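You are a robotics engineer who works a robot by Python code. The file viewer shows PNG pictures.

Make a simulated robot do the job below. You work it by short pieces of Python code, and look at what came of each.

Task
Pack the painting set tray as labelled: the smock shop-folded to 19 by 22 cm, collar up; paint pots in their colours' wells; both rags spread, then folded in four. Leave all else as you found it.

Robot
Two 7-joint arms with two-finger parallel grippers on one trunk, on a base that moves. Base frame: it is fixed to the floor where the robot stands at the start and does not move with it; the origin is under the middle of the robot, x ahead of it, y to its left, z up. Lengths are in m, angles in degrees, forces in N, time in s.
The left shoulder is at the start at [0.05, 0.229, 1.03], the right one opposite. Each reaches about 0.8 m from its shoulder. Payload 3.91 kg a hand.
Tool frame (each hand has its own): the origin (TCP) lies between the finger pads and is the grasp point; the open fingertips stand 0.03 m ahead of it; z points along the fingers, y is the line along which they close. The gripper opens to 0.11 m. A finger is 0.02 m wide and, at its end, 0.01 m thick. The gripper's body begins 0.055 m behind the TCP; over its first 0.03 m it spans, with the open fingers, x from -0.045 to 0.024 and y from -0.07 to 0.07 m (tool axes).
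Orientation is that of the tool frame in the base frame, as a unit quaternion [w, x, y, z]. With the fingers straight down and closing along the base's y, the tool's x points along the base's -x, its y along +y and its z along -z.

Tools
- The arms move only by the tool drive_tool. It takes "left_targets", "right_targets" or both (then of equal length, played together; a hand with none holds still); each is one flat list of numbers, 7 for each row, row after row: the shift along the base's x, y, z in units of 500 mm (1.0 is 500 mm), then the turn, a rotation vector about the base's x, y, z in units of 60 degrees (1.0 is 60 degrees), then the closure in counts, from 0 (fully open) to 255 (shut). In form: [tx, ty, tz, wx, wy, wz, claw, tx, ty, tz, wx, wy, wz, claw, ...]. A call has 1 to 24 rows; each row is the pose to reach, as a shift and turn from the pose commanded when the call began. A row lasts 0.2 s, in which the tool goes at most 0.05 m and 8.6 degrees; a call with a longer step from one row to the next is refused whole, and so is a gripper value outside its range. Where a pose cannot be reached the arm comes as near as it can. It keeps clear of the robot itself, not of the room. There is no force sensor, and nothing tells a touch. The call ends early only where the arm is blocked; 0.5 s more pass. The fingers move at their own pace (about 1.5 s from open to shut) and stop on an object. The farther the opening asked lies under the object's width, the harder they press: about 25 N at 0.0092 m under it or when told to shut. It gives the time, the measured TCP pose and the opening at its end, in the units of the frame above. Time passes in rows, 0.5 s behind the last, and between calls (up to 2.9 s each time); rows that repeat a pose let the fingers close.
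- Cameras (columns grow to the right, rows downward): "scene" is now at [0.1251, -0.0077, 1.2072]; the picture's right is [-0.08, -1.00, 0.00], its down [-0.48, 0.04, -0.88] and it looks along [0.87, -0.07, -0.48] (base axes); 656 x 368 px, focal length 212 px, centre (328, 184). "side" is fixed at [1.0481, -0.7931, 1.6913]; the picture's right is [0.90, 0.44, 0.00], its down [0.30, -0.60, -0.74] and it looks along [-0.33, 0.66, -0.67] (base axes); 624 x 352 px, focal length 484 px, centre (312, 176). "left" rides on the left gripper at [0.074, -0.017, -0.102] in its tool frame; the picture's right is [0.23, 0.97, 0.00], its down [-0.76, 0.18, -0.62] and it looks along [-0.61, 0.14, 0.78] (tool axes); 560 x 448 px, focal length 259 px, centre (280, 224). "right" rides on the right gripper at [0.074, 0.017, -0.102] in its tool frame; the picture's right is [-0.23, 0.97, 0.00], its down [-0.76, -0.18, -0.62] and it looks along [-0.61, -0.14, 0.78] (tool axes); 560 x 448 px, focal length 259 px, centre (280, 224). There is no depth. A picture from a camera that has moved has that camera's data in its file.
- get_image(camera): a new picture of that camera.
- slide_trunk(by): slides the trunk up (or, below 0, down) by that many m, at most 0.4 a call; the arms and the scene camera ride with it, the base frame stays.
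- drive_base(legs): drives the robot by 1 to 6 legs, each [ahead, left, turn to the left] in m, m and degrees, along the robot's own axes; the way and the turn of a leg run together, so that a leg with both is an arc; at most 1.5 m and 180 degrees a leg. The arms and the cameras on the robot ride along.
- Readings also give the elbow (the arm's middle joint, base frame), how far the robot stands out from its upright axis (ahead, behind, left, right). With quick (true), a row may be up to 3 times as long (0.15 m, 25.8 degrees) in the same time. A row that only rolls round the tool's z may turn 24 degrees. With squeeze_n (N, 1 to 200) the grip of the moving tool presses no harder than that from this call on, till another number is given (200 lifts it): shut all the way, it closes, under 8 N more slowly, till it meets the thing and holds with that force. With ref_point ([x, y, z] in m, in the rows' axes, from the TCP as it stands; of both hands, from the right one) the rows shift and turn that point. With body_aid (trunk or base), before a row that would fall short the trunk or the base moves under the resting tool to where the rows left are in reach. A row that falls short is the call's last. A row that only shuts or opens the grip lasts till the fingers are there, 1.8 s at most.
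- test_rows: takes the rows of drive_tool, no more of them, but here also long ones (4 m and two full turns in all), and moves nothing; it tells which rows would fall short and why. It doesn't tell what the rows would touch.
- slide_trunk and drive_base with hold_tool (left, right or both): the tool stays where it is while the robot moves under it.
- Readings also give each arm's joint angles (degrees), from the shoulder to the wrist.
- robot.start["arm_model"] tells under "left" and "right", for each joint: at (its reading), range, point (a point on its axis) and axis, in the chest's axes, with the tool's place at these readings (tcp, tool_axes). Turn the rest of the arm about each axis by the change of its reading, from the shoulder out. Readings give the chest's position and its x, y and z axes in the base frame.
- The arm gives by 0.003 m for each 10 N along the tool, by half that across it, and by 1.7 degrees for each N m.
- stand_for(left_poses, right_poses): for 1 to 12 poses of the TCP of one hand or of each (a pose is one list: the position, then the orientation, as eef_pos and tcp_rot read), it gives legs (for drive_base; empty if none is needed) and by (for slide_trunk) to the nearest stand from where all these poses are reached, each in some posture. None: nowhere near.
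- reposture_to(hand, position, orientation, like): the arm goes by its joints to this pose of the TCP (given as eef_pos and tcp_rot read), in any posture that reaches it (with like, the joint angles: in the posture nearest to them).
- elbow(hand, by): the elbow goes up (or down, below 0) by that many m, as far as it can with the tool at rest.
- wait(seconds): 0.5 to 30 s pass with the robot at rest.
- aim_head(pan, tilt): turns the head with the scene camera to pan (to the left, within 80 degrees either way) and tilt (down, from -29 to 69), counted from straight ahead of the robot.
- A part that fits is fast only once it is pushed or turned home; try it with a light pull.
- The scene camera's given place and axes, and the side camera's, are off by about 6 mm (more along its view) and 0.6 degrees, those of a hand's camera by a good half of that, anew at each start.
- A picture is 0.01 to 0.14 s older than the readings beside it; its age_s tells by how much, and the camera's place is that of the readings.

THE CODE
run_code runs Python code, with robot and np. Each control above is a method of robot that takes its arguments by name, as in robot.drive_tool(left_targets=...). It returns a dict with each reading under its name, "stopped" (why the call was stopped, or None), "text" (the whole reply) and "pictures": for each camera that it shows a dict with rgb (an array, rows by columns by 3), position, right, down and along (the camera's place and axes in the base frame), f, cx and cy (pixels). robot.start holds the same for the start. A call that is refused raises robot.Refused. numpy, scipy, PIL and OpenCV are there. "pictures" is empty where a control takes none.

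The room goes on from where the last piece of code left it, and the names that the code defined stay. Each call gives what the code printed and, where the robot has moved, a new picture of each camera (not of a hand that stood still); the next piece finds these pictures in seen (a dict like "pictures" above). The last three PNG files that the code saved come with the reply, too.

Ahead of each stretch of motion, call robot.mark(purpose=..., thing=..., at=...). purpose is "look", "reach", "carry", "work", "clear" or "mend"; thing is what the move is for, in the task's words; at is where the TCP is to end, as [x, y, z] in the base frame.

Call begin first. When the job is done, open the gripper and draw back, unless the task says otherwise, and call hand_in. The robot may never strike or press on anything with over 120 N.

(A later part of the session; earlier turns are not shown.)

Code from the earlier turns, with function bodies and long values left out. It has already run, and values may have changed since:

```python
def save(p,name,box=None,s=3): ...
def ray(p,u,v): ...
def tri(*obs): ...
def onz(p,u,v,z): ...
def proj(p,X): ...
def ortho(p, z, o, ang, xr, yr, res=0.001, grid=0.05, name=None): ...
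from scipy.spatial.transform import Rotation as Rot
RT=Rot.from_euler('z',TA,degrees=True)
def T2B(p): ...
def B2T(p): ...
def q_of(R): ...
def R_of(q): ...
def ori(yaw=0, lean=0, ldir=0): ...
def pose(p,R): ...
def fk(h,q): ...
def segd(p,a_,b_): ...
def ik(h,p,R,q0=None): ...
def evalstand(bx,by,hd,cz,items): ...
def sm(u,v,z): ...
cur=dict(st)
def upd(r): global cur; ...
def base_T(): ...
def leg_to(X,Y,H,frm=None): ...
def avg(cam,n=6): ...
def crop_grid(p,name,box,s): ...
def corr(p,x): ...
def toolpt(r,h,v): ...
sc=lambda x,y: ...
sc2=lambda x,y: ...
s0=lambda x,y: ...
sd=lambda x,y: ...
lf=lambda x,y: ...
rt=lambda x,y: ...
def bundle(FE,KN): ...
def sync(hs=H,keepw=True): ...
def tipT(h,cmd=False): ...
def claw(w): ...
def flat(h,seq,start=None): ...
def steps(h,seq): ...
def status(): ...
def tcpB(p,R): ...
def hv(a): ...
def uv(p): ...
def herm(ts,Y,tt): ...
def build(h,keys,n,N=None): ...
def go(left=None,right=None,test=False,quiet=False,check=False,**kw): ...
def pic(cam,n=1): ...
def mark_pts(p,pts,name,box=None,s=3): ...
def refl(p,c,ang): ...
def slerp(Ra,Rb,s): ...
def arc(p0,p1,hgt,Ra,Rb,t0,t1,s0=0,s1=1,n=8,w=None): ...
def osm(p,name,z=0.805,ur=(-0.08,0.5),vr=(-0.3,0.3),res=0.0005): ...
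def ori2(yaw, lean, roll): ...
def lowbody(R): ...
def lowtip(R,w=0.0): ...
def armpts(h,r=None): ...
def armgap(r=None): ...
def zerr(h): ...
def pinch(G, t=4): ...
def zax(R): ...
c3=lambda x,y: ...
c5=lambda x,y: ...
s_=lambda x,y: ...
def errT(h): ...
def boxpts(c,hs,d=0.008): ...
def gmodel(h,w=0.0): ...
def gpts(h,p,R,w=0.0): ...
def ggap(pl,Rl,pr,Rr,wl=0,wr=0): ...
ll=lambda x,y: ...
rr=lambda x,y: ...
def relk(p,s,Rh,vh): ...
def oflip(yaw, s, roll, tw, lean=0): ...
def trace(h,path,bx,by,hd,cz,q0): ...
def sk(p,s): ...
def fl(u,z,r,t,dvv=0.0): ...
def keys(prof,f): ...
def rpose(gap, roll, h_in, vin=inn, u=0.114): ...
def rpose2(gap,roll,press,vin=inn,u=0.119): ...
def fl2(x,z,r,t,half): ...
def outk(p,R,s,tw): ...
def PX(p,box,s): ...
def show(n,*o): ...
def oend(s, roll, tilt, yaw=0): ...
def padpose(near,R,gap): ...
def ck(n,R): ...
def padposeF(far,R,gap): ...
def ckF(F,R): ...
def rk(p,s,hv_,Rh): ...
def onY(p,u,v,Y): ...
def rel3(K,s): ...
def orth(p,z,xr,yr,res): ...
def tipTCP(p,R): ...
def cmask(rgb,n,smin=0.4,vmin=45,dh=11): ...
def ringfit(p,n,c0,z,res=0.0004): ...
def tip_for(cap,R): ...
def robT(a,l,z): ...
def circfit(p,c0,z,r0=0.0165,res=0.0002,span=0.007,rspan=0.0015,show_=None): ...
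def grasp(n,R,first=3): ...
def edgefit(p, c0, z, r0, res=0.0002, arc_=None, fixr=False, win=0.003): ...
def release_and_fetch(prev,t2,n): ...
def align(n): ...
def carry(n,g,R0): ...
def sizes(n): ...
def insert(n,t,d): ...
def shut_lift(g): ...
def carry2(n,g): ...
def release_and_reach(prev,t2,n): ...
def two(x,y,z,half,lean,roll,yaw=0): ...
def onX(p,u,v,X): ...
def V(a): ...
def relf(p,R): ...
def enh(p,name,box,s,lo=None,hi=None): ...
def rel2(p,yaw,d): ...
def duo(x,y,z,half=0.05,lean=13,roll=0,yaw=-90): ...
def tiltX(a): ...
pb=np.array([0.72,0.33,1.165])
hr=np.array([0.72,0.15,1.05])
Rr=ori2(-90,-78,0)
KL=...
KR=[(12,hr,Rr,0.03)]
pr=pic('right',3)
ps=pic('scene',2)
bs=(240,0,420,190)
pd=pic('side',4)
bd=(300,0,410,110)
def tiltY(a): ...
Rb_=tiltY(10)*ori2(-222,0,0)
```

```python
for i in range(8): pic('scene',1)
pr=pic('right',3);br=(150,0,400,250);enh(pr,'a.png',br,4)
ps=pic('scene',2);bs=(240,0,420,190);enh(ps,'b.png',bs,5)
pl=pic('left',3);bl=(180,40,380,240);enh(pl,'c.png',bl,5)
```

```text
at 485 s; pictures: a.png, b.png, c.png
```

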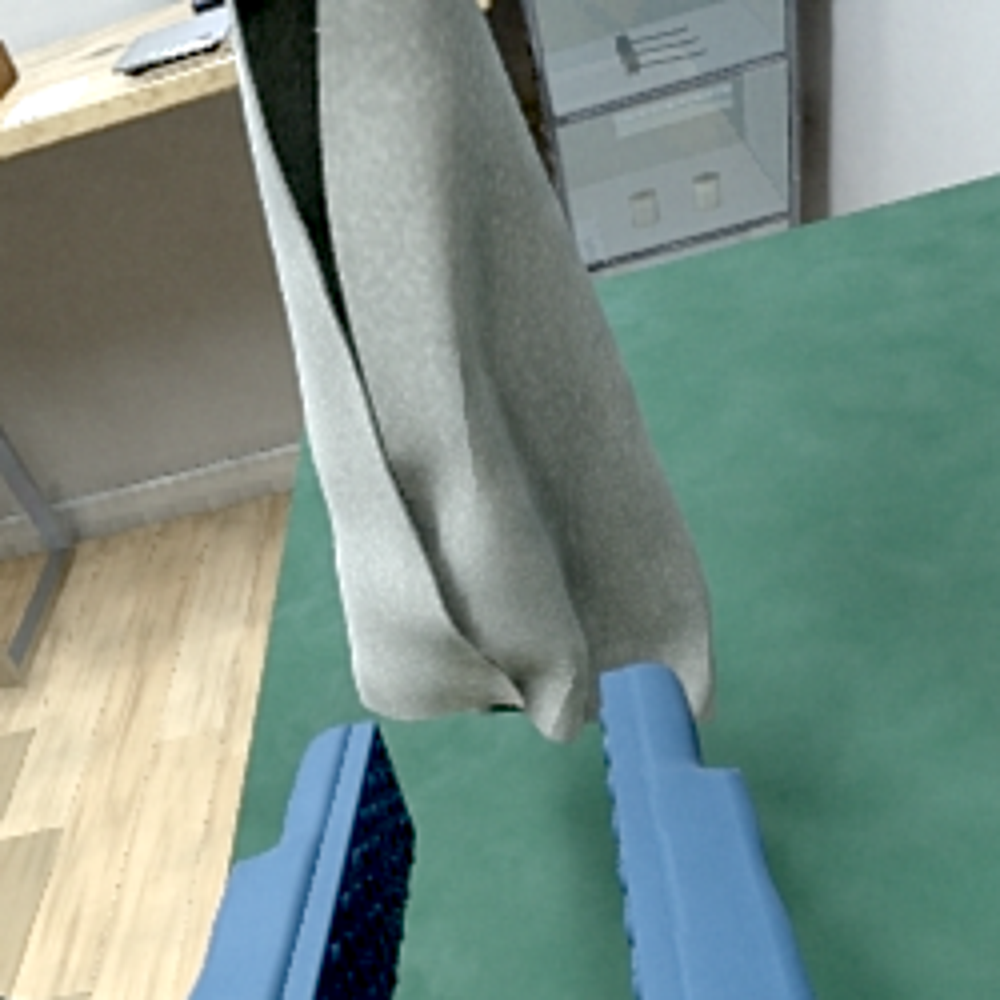

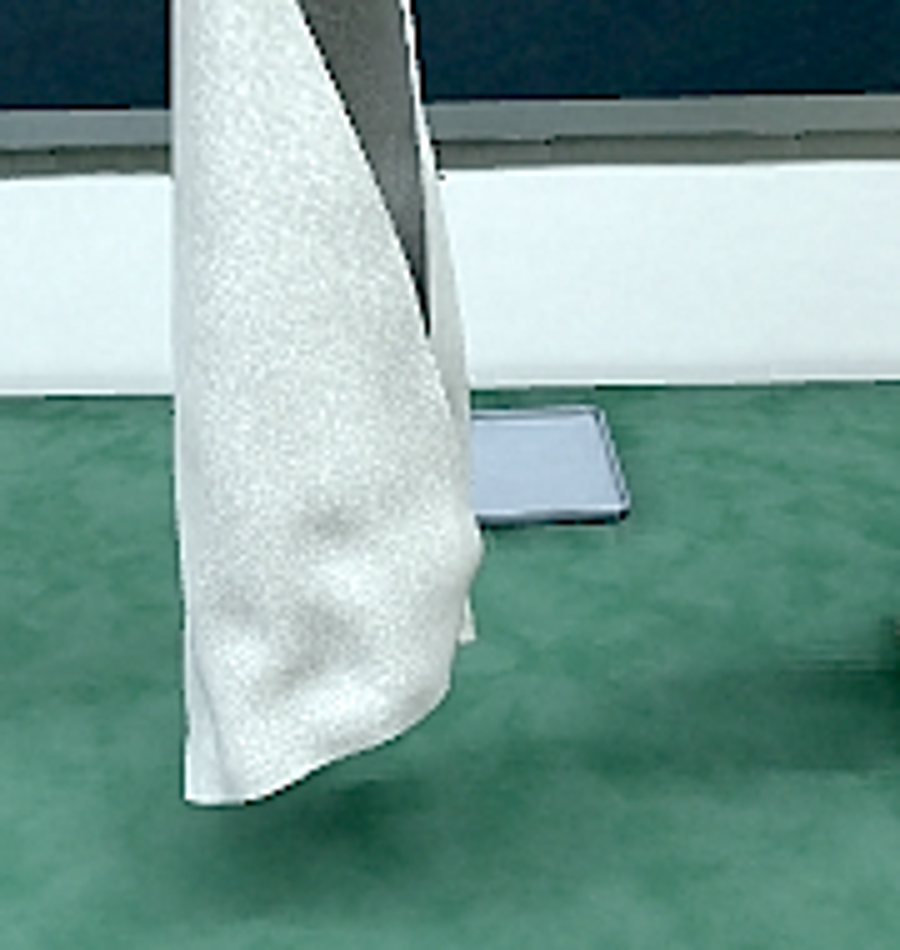

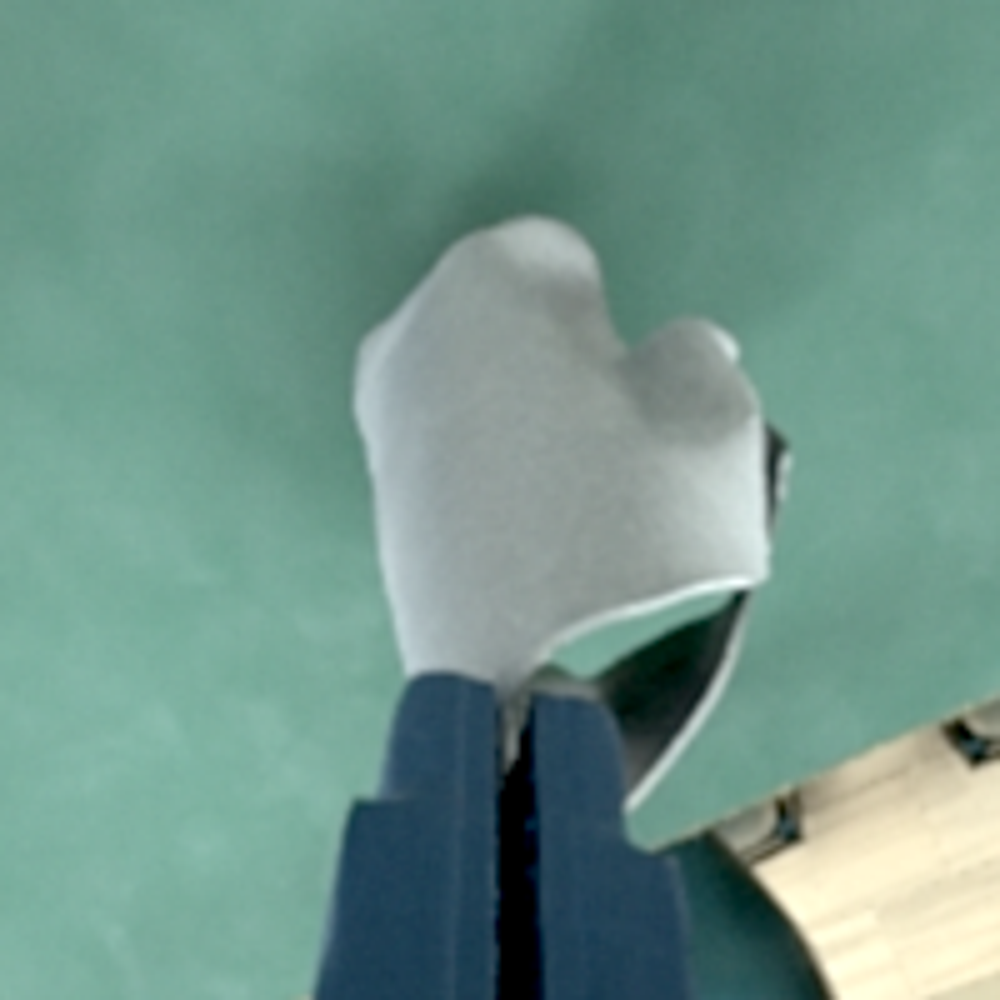

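```python
R3=PX(pr,br,4);S3=PX(ps,bs,5);L3=PX(pl,bl,5)
def curve3(A,pa,B,pb_,n=60):
    pb_=np.array(pb_,float);s=np.r_[0,np.cumsum(np.linalg.norm(np.diff(pb_,axis=0),axis=1))]
    q=np.stack([np.interp(np.linspace(0,s[-1],n*3),s,pb_[:,k]) for k in(0,1)],1)
    out=[]
    for a in pa:
        res=[tri(A(*a),B(*b)) for b in q];i=int(np.argmin([r[1][0]+0 if False else np.linalg.norm(np.cross(ray(*A(*a))[1]/np.linalg.norm(ray(*A(*a))[1]),r[0]-ray(*A(*a))[0])) for r in res]))
        out.append(B2T(res[i][0]));print(a,np.round(q[i]),np.round(out[-1],4),res[i][1])
    return np.array(out)
print('B edge');EB=curve3(R3,[(237,20),(262,110),(290,190),(345,330),(400,490),(430,570),(460,635),(522,705)],S3,[(285,-30),(300,0),(340,95),(380,190),(430,340),(465,460),(480,550),(470,600)])
print('C edge');EC=curve3(R3,[(318,20),(320,150),(330,260),(345,330)],S3,[(398,-30),(402,0),(418,120),(428,240),(430,340),(425,420)])
show('B corner L',R3(522,705),L3(770,428))
```

```text
B edge
(237, 20) [322.  51.] [0.6848 0.318  1.11  ] [0.0, 0.0]
(262, 110) [355. 130.] [0.6848 0.3119 1.0959] [0.0001, 0.0001]
(290, 190) [382. 195.] [0.6861 0.3066 1.0826] [0.0002, 0.0002]
(345, 330) [421. 312.] [0.6895 0.2983 1.0557] [0.0002, 0.0002]
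(400, 490) [460. 443.] [0.6917 0.2883 1.0202] [0.0001, 0.0001]
(430, 570) [473. 509.] [0.6933 0.2843 0.9992] [0.0, 0.0]
(460, 635) [477. 564.] [0.696  0.2827 0.9788] [0.0002, 0.0002]
(522, 705) [470. 600.] [0.7089 0.2828 0.9539] [0.0033, 0.0033]
C edge
(318, 20) [407.  35.] [0.7032 0.3001 1.1089] [0.0, 0.0]
(320, 150) [420. 145.] [0.6965 0.2975 1.0898] [0.0, 0.0]
(330, 260) [428. 243.] [0.6916 0.2961 1.0707] [0.0, 0.0]
(345, 330) [429. 309.] [0.6898 0.2961 1.0563] [0.0, 0.0]
B corner L [0.7026 0.2825 0.9513] [0.0047, 0.0047]
at 485 s; pictures: none, as the robot has not moved
```

```python
Rr=ori2(-90,-78,0);pi_=np.array([0.675,0.338,1.112])
print(ggap(pb,Rb_,pi_,Rr,0,0.03))
robot.mark(purpose='mend',thing='white rag',at=tcpB(pi_,Rr))
go(None,[(6,np.array([0.675,0.278,1.118]),Rr,0.03)],check=True)
pr=pic('right',3);br=(150,60,400,290);enh(pr,'a.png',br,4)
pl=pic('left',3);bl=(220,60,420,260);enh(pl,'c.png',bl,5)
```

```text
0.02888376478062426
rows 6
left tip [0.7191 0.3301 1.165 ] err [-0.0009  0.0002 -0.    ] 0.4 w 0.0027 [134.4, 10.8, -88.5, 64.5, 118.5, -110.5, -162.3] elb z 1.241
right tip [0.6749 0.2782 1.1183] err [-0.0001  0.0002  0.0003] 0.1 w 0.0295 [103.2, 54.5, -79.4, 112.0, -27.1, 40.7, -46.1] elb z 1.0728
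at 487 s; pictures: scene, right, side, a.png, c.png
```

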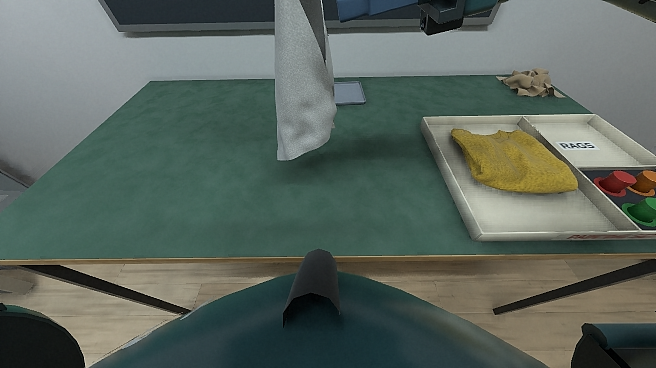

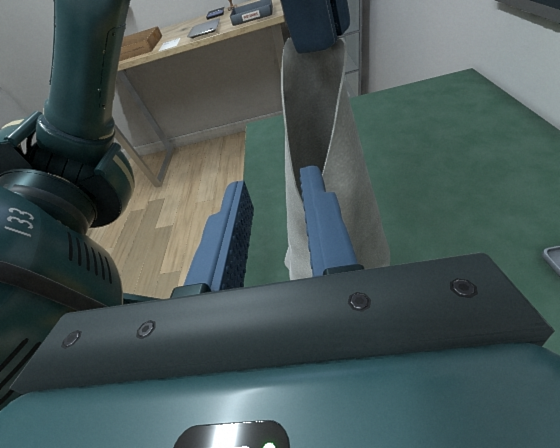

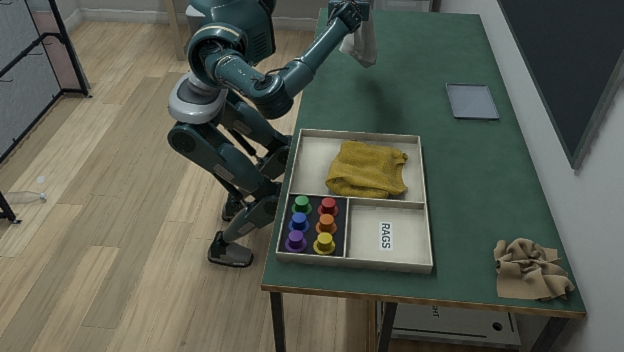

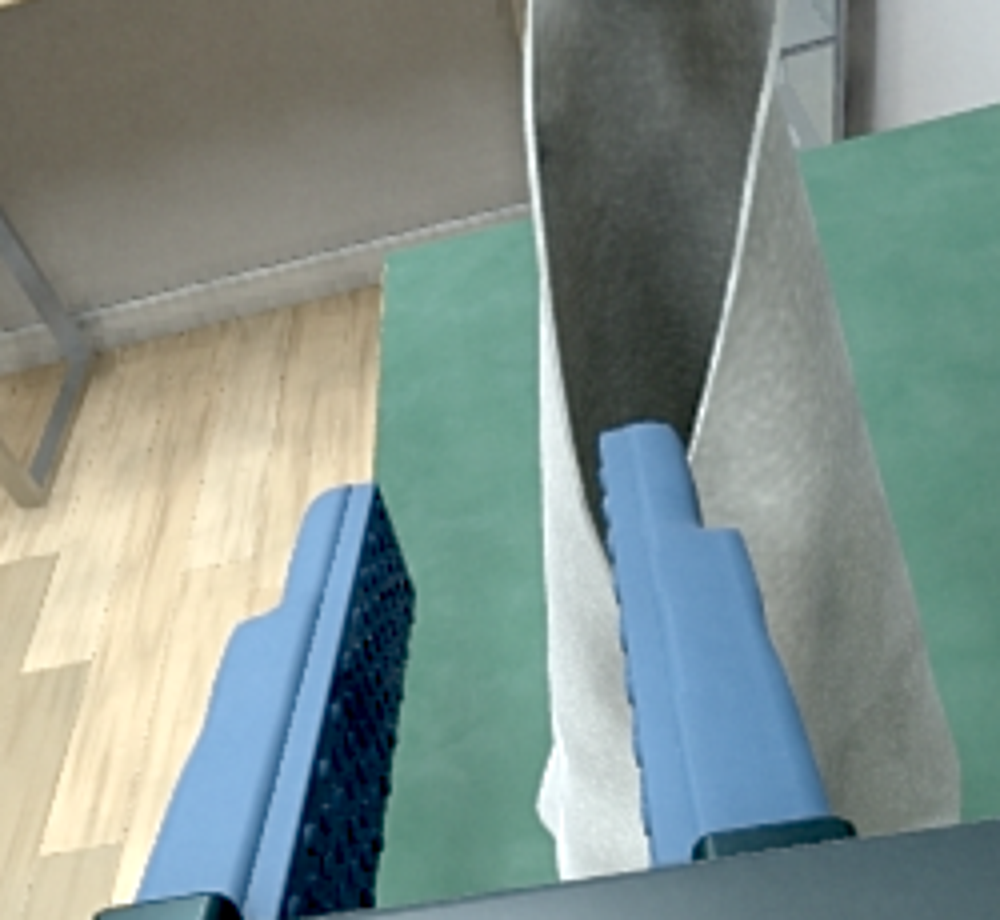

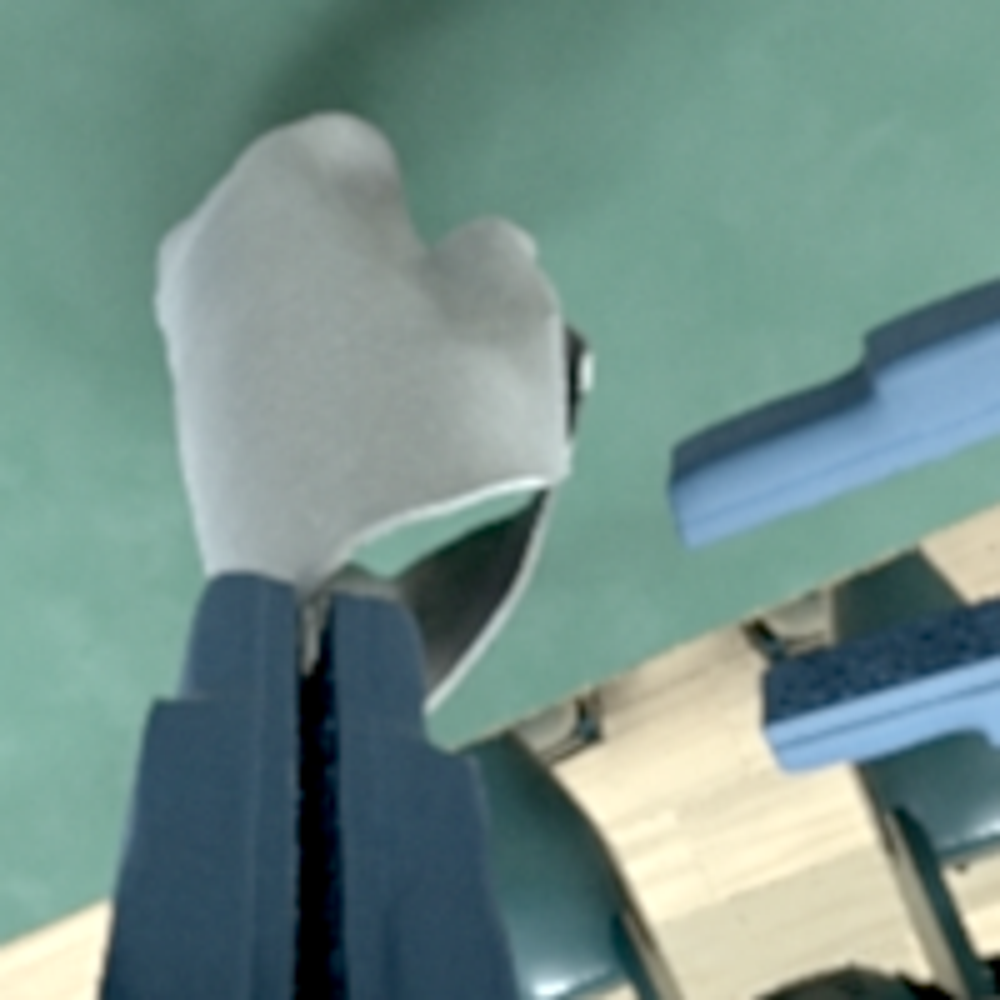

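```python
pk=np.array([0.686,0.308,0.985])
robot.mark(purpose='mend',thing='white rag',at=tcpB(pk,Rr))
go(None,[(3,np.array([0.677,0.335,1.116]),Rr,0.03),(5,np.array([0.682,0.332,1.085]),Rr,0.02),(8,np.array([0.685,0.318,1.035]),Rr,0.014),(11,pk,Rr,0.014)],check=True)
pr=pic('right',3);br=(150,20,400,290);enh(pr,'a.png',br,4)
ps=pic('scene',3);bs=(260,20,400,170);enh(ps,'b.png',bs,7)
pl=pic('left',3);bl=(220,60,420,260);enh(pl,'c.png',bl,5)
```

```text
rows 11
left tip [0.7192 0.3302 1.165 ] err [-0.0009  0.0004 -0.    ] 0.4 w 0.0027 [134.4, 10.8, -88.5, 64.5, 118.5, -110.5, -162.3] elb z 1.241
right tip [0.6855 0.308  0.9851] err [-0.0006  0.      0.0002] 0.2 w 0.0135 [85.5, 51.6, -83.4, 115.5, -33.3, 30.7, -59.9] elb z 1.0109
at 491 s; pictures: scene, right, side, a.png, b.png, c.png
```

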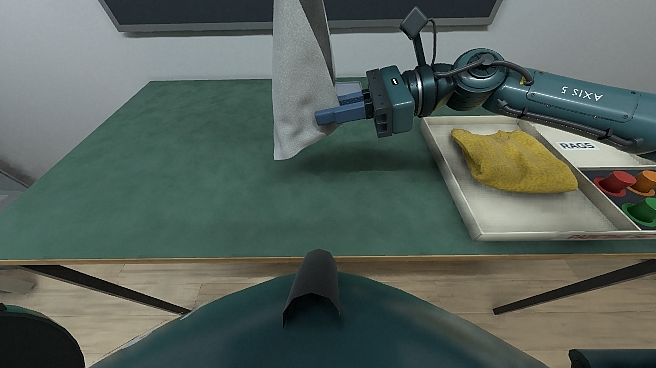

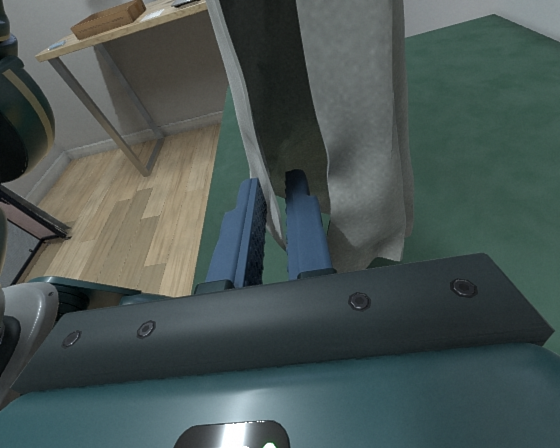

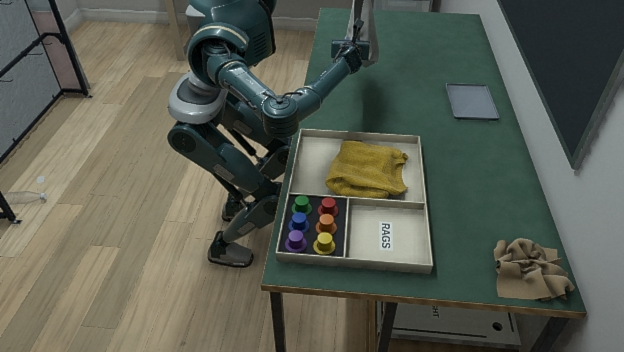

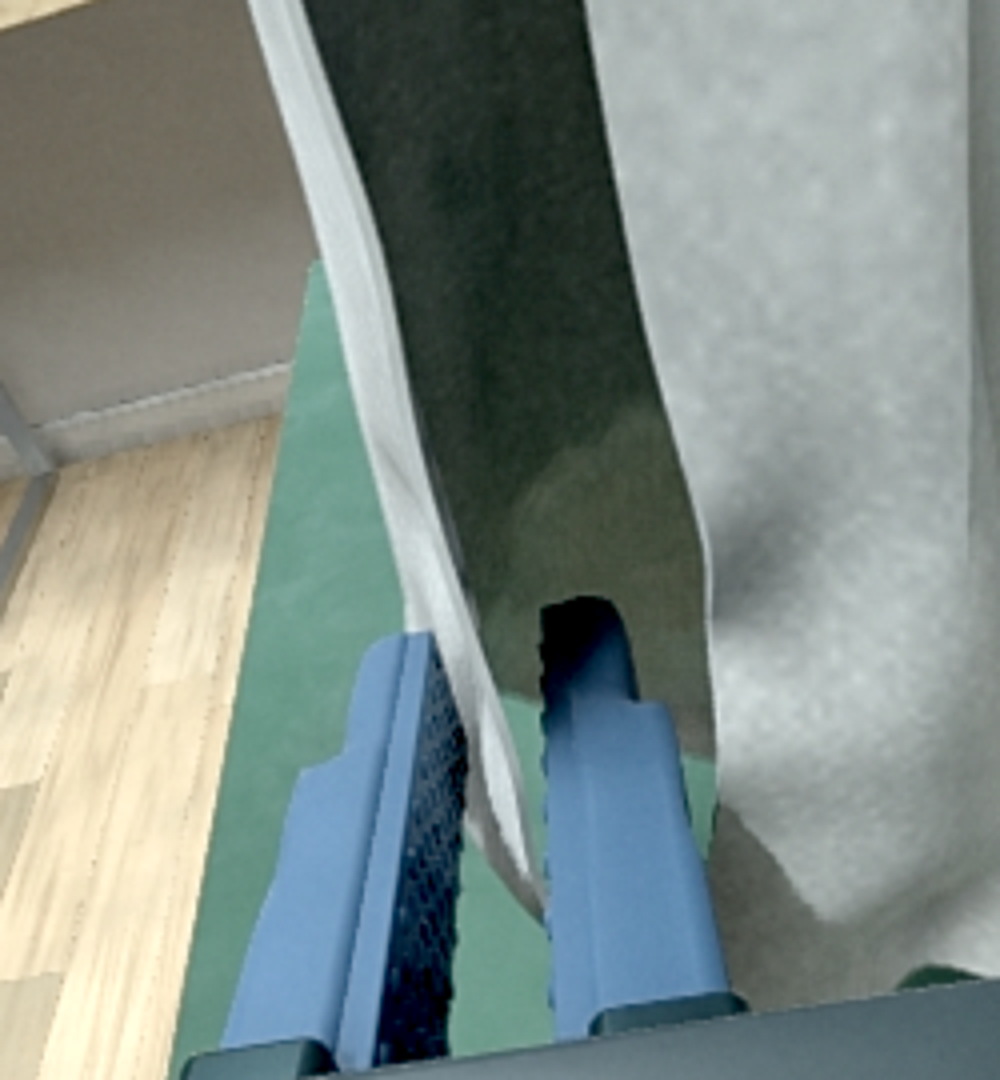

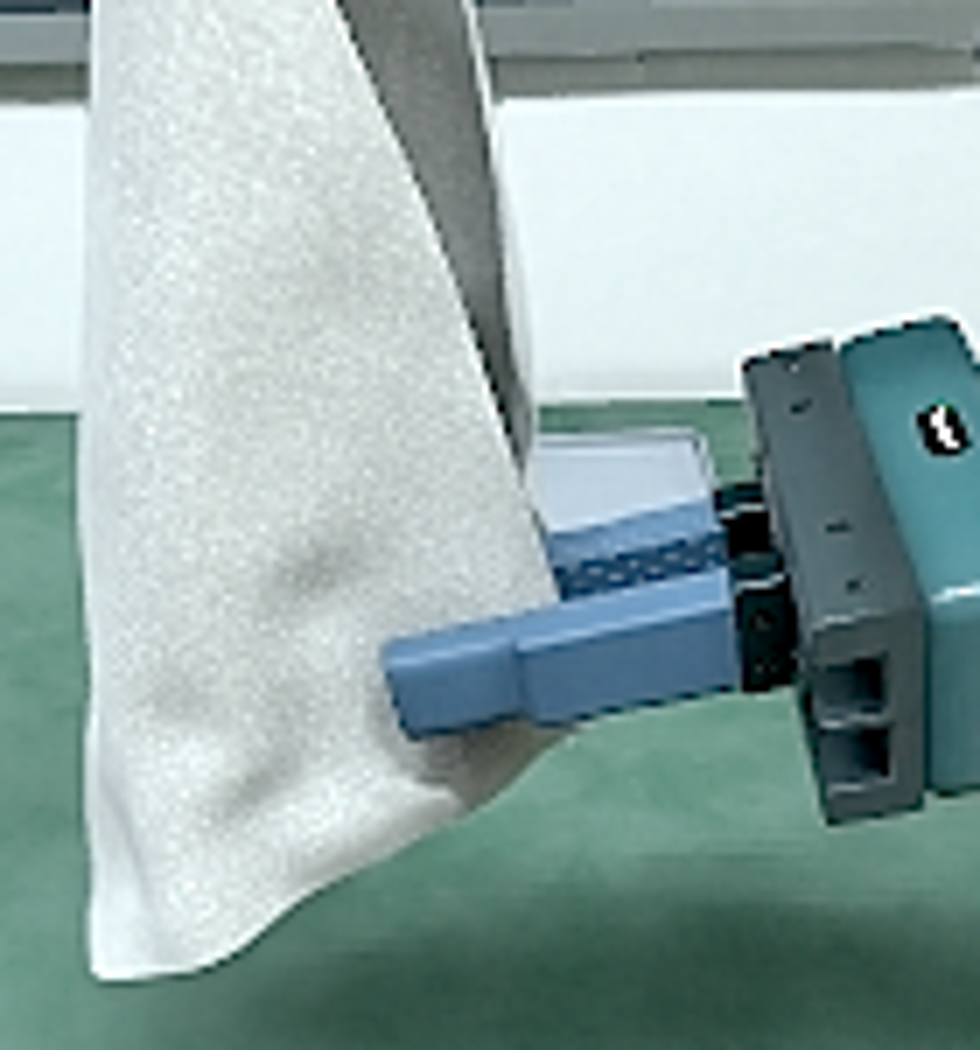

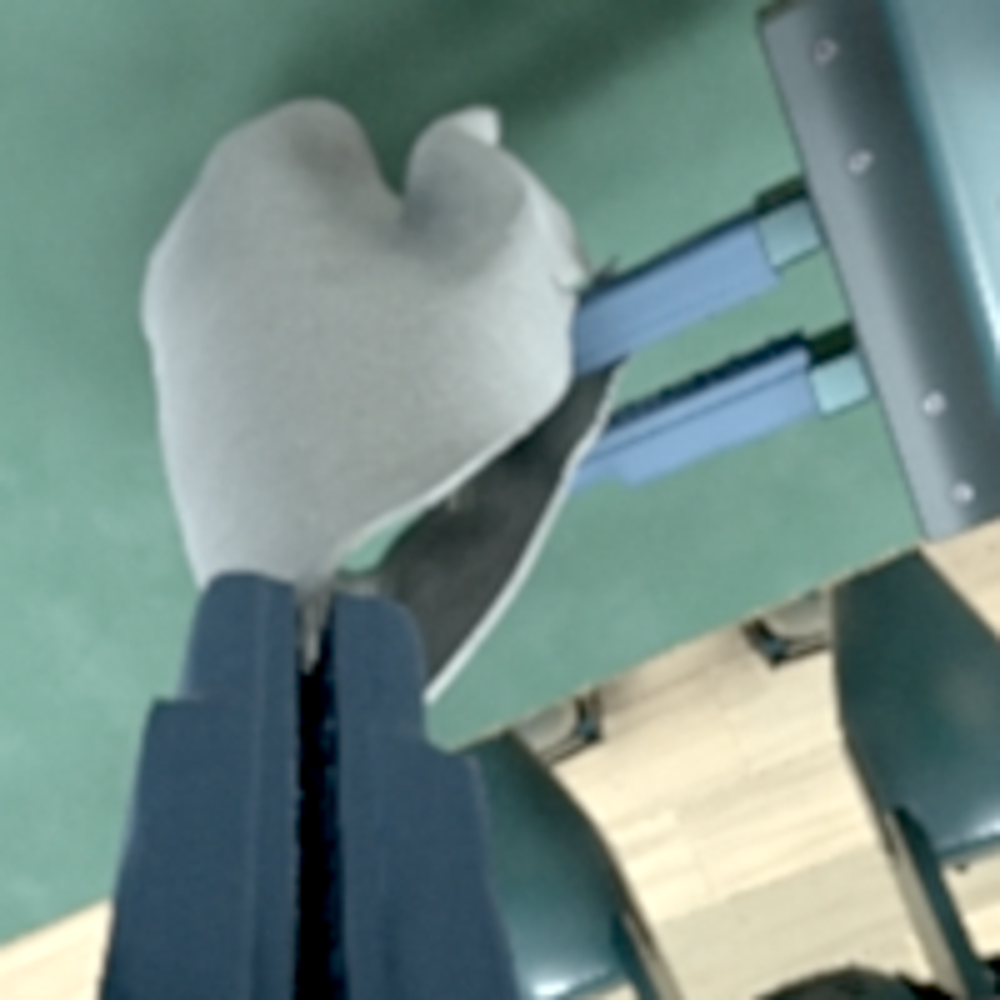

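```python
R3=PX(pr,br,4);S3=PX(ps,bs,7);L3=PX(pl,bl,5)
show('corner',S3(580,733),L3(617,260))
for X in(0.68,0.69,0.70,0.71): print(X,[np.round(onX(*S3(*a),X) if True else 0,4) for a in((580,733),(560,600),(465,810),(400,650),(410,735))])
```

```text
corner [0.707  0.2678 0.9489] [0.0017, 0.0017]
0.68 [array([0.68  , 0.2714, 0.9678]), array([0.68  , 0.2768, 1.0005]), array([0.68  , 0.2978, 0.9467]), array([0.68  , 0.3108, 0.9893]), array([0.68  , 0.3098, 0.9678])]
0.69 [array([0.69  , 0.2707, 0.9607]), array([0.69  , 0.2763, 0.9946]), array([0.69 , 0.298, 0.939]), array([0.69  , 0.3115, 0.9831]), array([0.69  , 0.3104, 0.9608])]
0.7 [array([0.7   , 0.27  , 0.9537]), array([0.7   , 0.2758, 0.9887]), array([0.7   , 0.2983, 0.9312]), array([0.7   , 0.3122, 0.9768]), array([0.7   , 0.3111, 0.9538])]
0.71 [array([0.71  , 0.2693, 0.9467]), array([0.71  , 0.2753, 0.9829]), array([0.71  , 0.2985, 0.9235]), array([0.71  , 0.3129, 0.9705]), array([0.71  , 0.3117, 0.9468])]
at 491 s; pictures: none, as the robot has not moved
```

```python
pk=np.array([0.689,0.289,0.955])
robot.mark(purpose='mend',thing='white rag',at=tcpB(pk,Rr))
go(None,[(4,pk,Rr,0.014)])
pr=pic('right',3);br=(200,100,360,290);enh(pr,'a.png',br,5)
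ps=pic('scene',3);bs=(290,90,390,165);enh(ps,'b.png',bs,10)
pl=pic('left',3);bl=(290,70,400,180);enh(pl,'c.png',bl,8)
```

```text
rows 4
left tip [0.7192 0.3302 1.1651] err [-0.0009  0.0004  0.0001] 0.4 w 0.0027 [134.4, 10.8, -88.5, 64.5, 118.5, -110.5, -162.3] elb z 1.241
right tip [0.6885 0.2889 0.9552] err [-0.0005 -0.0001  0.0003] 0.1 w 0.0135 [79.3, 54.2, -81.7, 114.8, -32.4, 33.1, -66.1] elb z 0.992
at 493 s; pictures: scene, right, side, a.png, b.png, c.png
```

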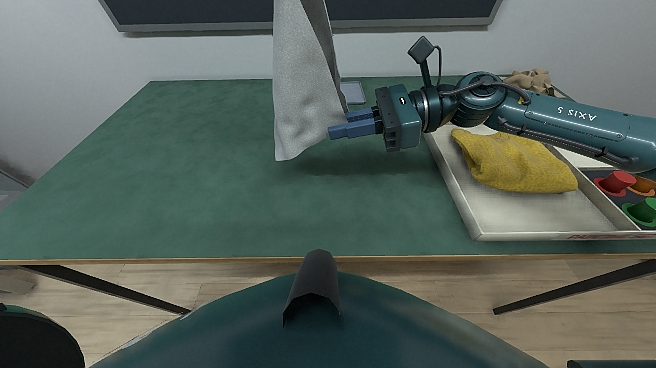

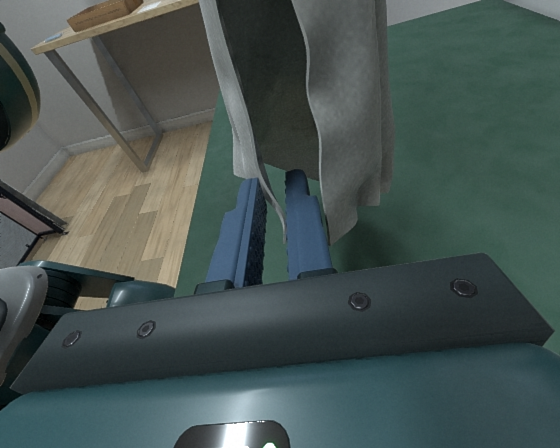

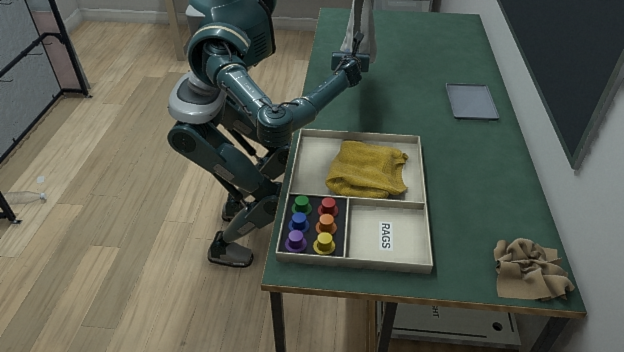

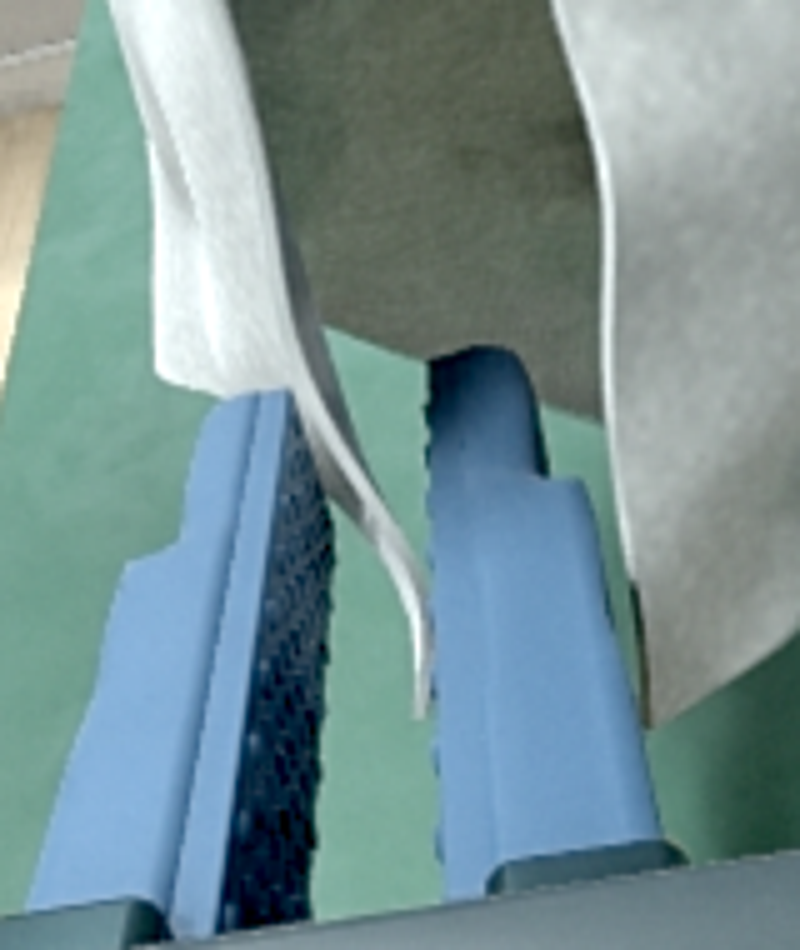

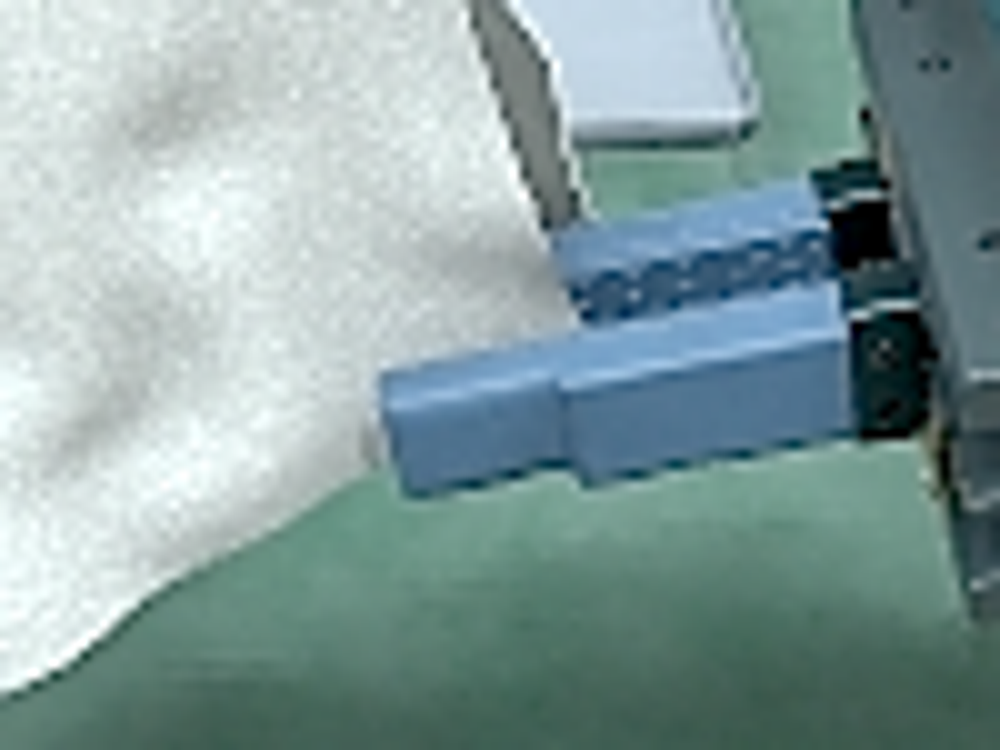

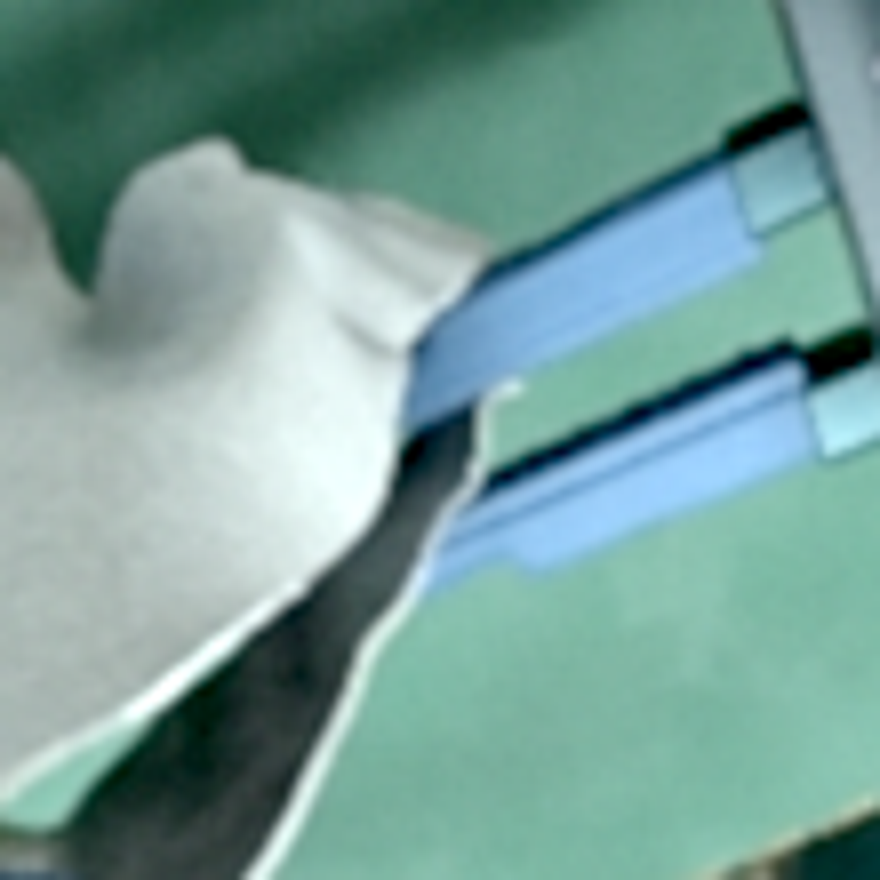

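```python
pk=np.array([0.690,0.283,0.957])
robot.mark(purpose='mend',thing='white rag',at=tcpB(pk,Rr))
go(None,[(1,pk,None,0.012),(3,pk,None,0.0),(4,pk,None,0.0)])
if cur['right_grip_width']>0.0005:
    pL=np.array([0.61,0.405,1.075]);pR=np.array([0.61,0.18,1.079])
    KL=[(8,np.array([0.68,0.37,1.13]),tiltY(5)*ori2(-160,0,0),0.0),(17,pL,ori2(-90,4,0),0.0)]
    KR=[(4,np.array([0.68,0.245,0.98]),ori2(-90,-65,0),0.0),(9,np.array([0.66,0.195,1.04]),ori2(-90,-40,0),0.0),(17,pR,ori2(-90,-4,0),0.0)]
    n=17;SL=build('left',KL,n);SR=build('right',KR,n)
    tp=lambda a:B2T(a[0]+a[1].apply([0,0,.03]))
    print([(round(float(np.linalg.norm(tp(a)-tp(b))),3),round(float(ggap(tp(a),a[1],tp(b),b[1])),3)) for a,b in zip(SL,SR)])
    go(KL,KR,test=True)
```

```text
rows 4
left tip [0.7192 0.3302 1.165 ] err [-0.0009  0.0004 -0.    ] 0.4 w 0.0027 [134.4, 10.8, -88.5, 64.5, 118.5, -110.5, -162.3] elb z 1.241
right tip [0.6896 0.2828 0.9573] err [-0.0004 -0.0002  0.0004] 0.1 w 0.002 [79.2, 55.1, -81.0, 114.6, -31.9, 34.2, -66.4] elb z 0.9919
[(0.213, 0.159), (0.209, 0.159), (0.205, 0.161), (0.201, 0.152), (0.198, 0.144), (0.195, 0.134), (0.195, 0.121), (0.196, 0.111), (0.198, 0.104), (0.202, 0.099), (0.205, 0.095), (0.209, 0.093), (0.214, 0.092), (0.218, 0.094), (0.222, 0.097), (0.224, 0.098), (0.225, 0.098)]
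rows 20 every row is in reach
at 495 s; pictures: scene, right, side
```

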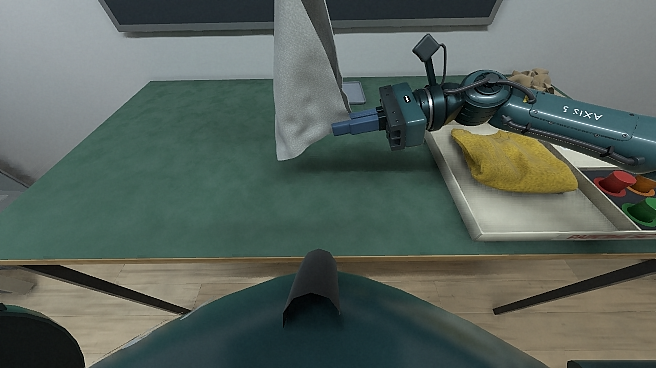

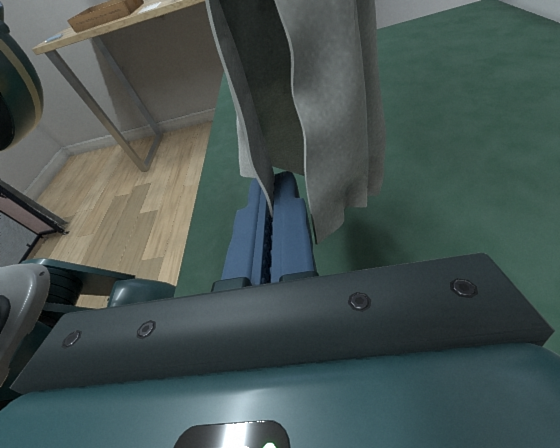

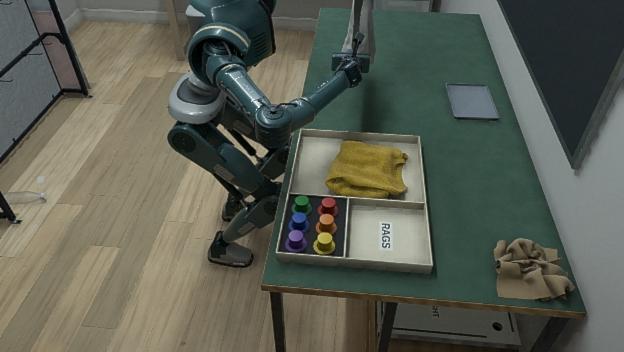

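```python
robot.mark(purpose='mend',thing='white rag',at=tcpB(pL,ori2(-90,4,0)))
go(KL,KR)
```

```text
rows 20
left tip [0.6096 0.4051 1.0752] err [-0.0003  0.0001  0.0002] 0.3 w 0.0027 [149.3, 34.5, -109.8, 104.9, 141.6, -91.8, -25.6] elb z 1.2511
right tip [0.6098 0.1801 1.0793] err [-0.0003  0.0001  0.0003] 0.2 w 0.002 [135.6, 36.7, -91.9, 104.4, -46.4, 100.5, -16.9] elb z 1.2121
at 499 s; pictures: scene, right, left, side
```

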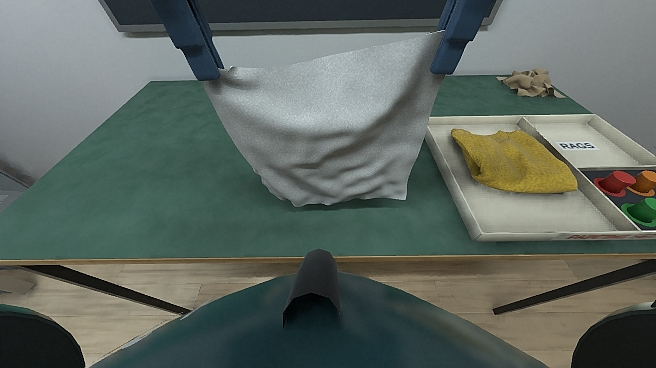

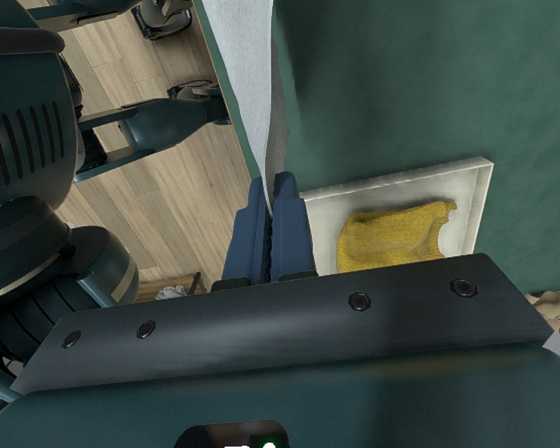

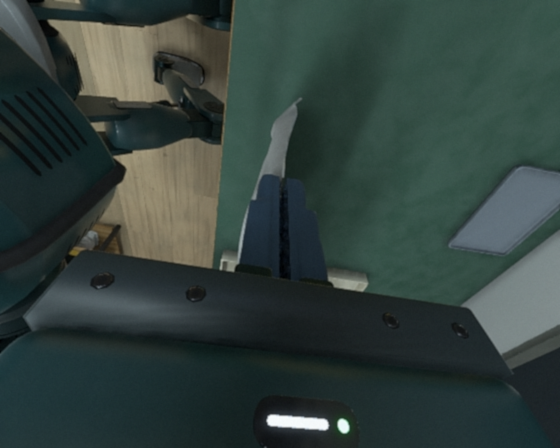

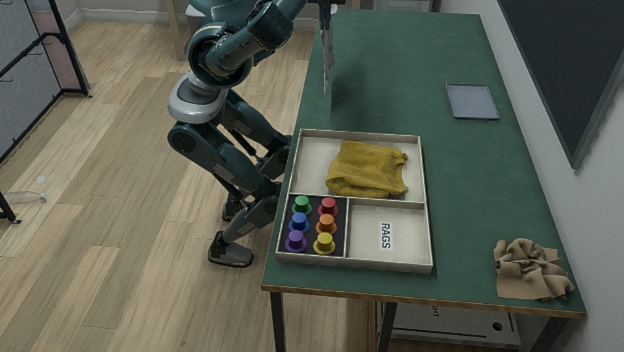

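```python
for i in range(6): pic('scene',1)
save(pic('scene',2),'a.png',(150,0,510,300),3)
save(pic('left',2),'b.png',None,1.6);save(pic('right',2),'c.png',None,1.6)
```

```text
at 500 s; pictures: a.png, b.png, c.png
```

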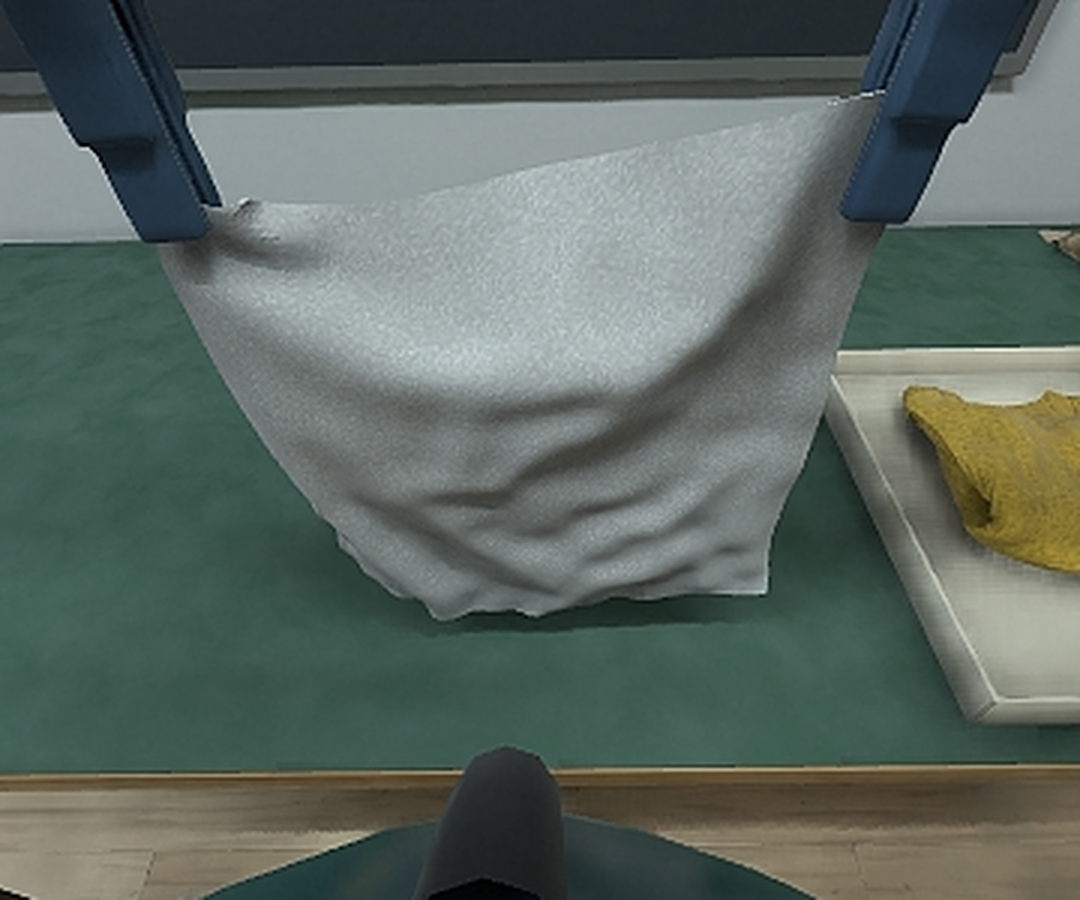

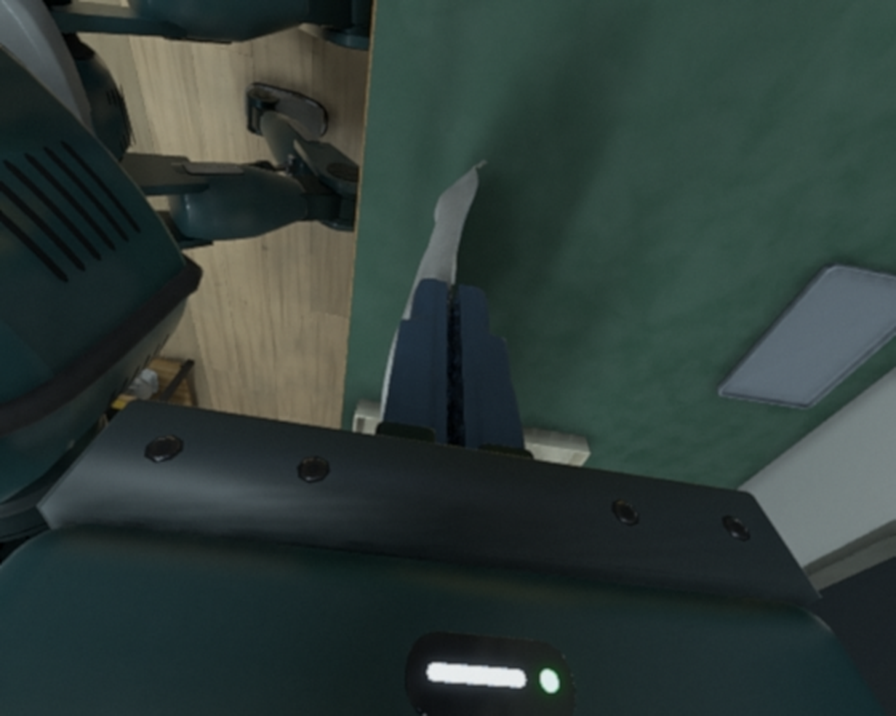

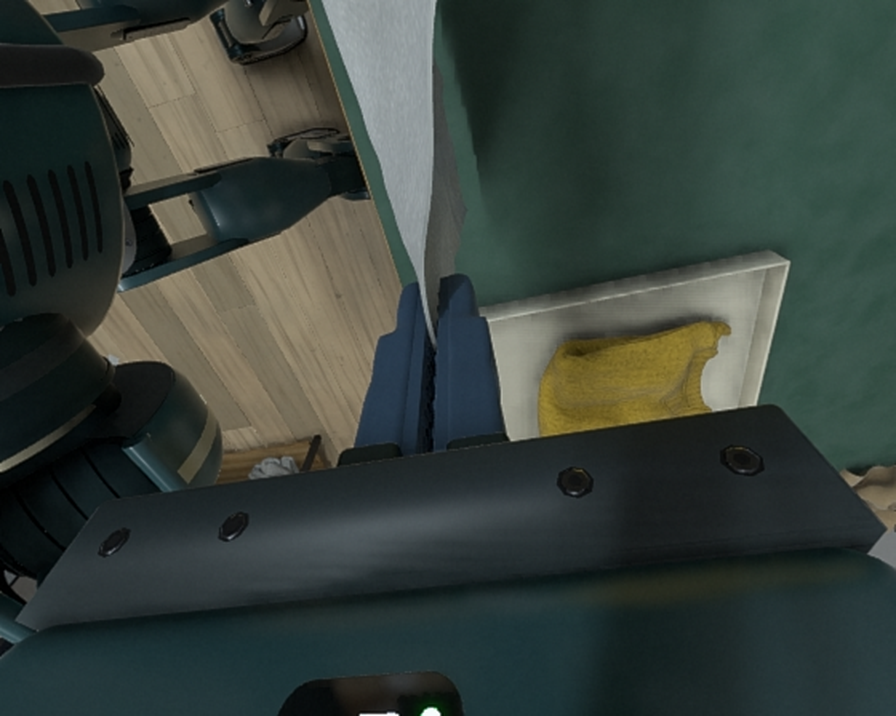

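```python
ps=pic('scene',6);pl=pic('left',3);pd=pic('side',8)
S3=PX(ps,(150,0,510,300),3)
for n,a in dict(tl=(205,205),kink=(245,200),mid=(450,190),tr=(885,92),lside=(160,245),rside=(885,225),bl0=(340,540),bl1=(440,620),br=(767,593),bm=(600,603)).items(): print(n,np.round(onX(*S3(*a),0.61),3))
show('C',S3(338,540),(pl,302,101))
enh(ps,'a.png',(235,140,345,220),9);enh(pl,'b.png',(240,80,330,200),8);enh(pd,'c.png',(305,0,350,115),8)
```

```text
tl [0.61  0.398 1.083]
kink [0.61  0.385 1.084]
mid [0.61  0.319 1.086]
tr [0.61  0.193 1.11 ]
lside [0.61  0.418 1.07 ]
rside [0.61  0.178 1.073]
bl0 [0.61  0.397 0.918]
bl1 [0.61  0.354 0.841]
br [0.61  0.161 0.867]
bm [0.61  0.257 0.858]
C [0.6292 0.4053 0.897 ] [0.0017, 0.0017]
at 500 s; pictures: a.png, b.png, c.png
```

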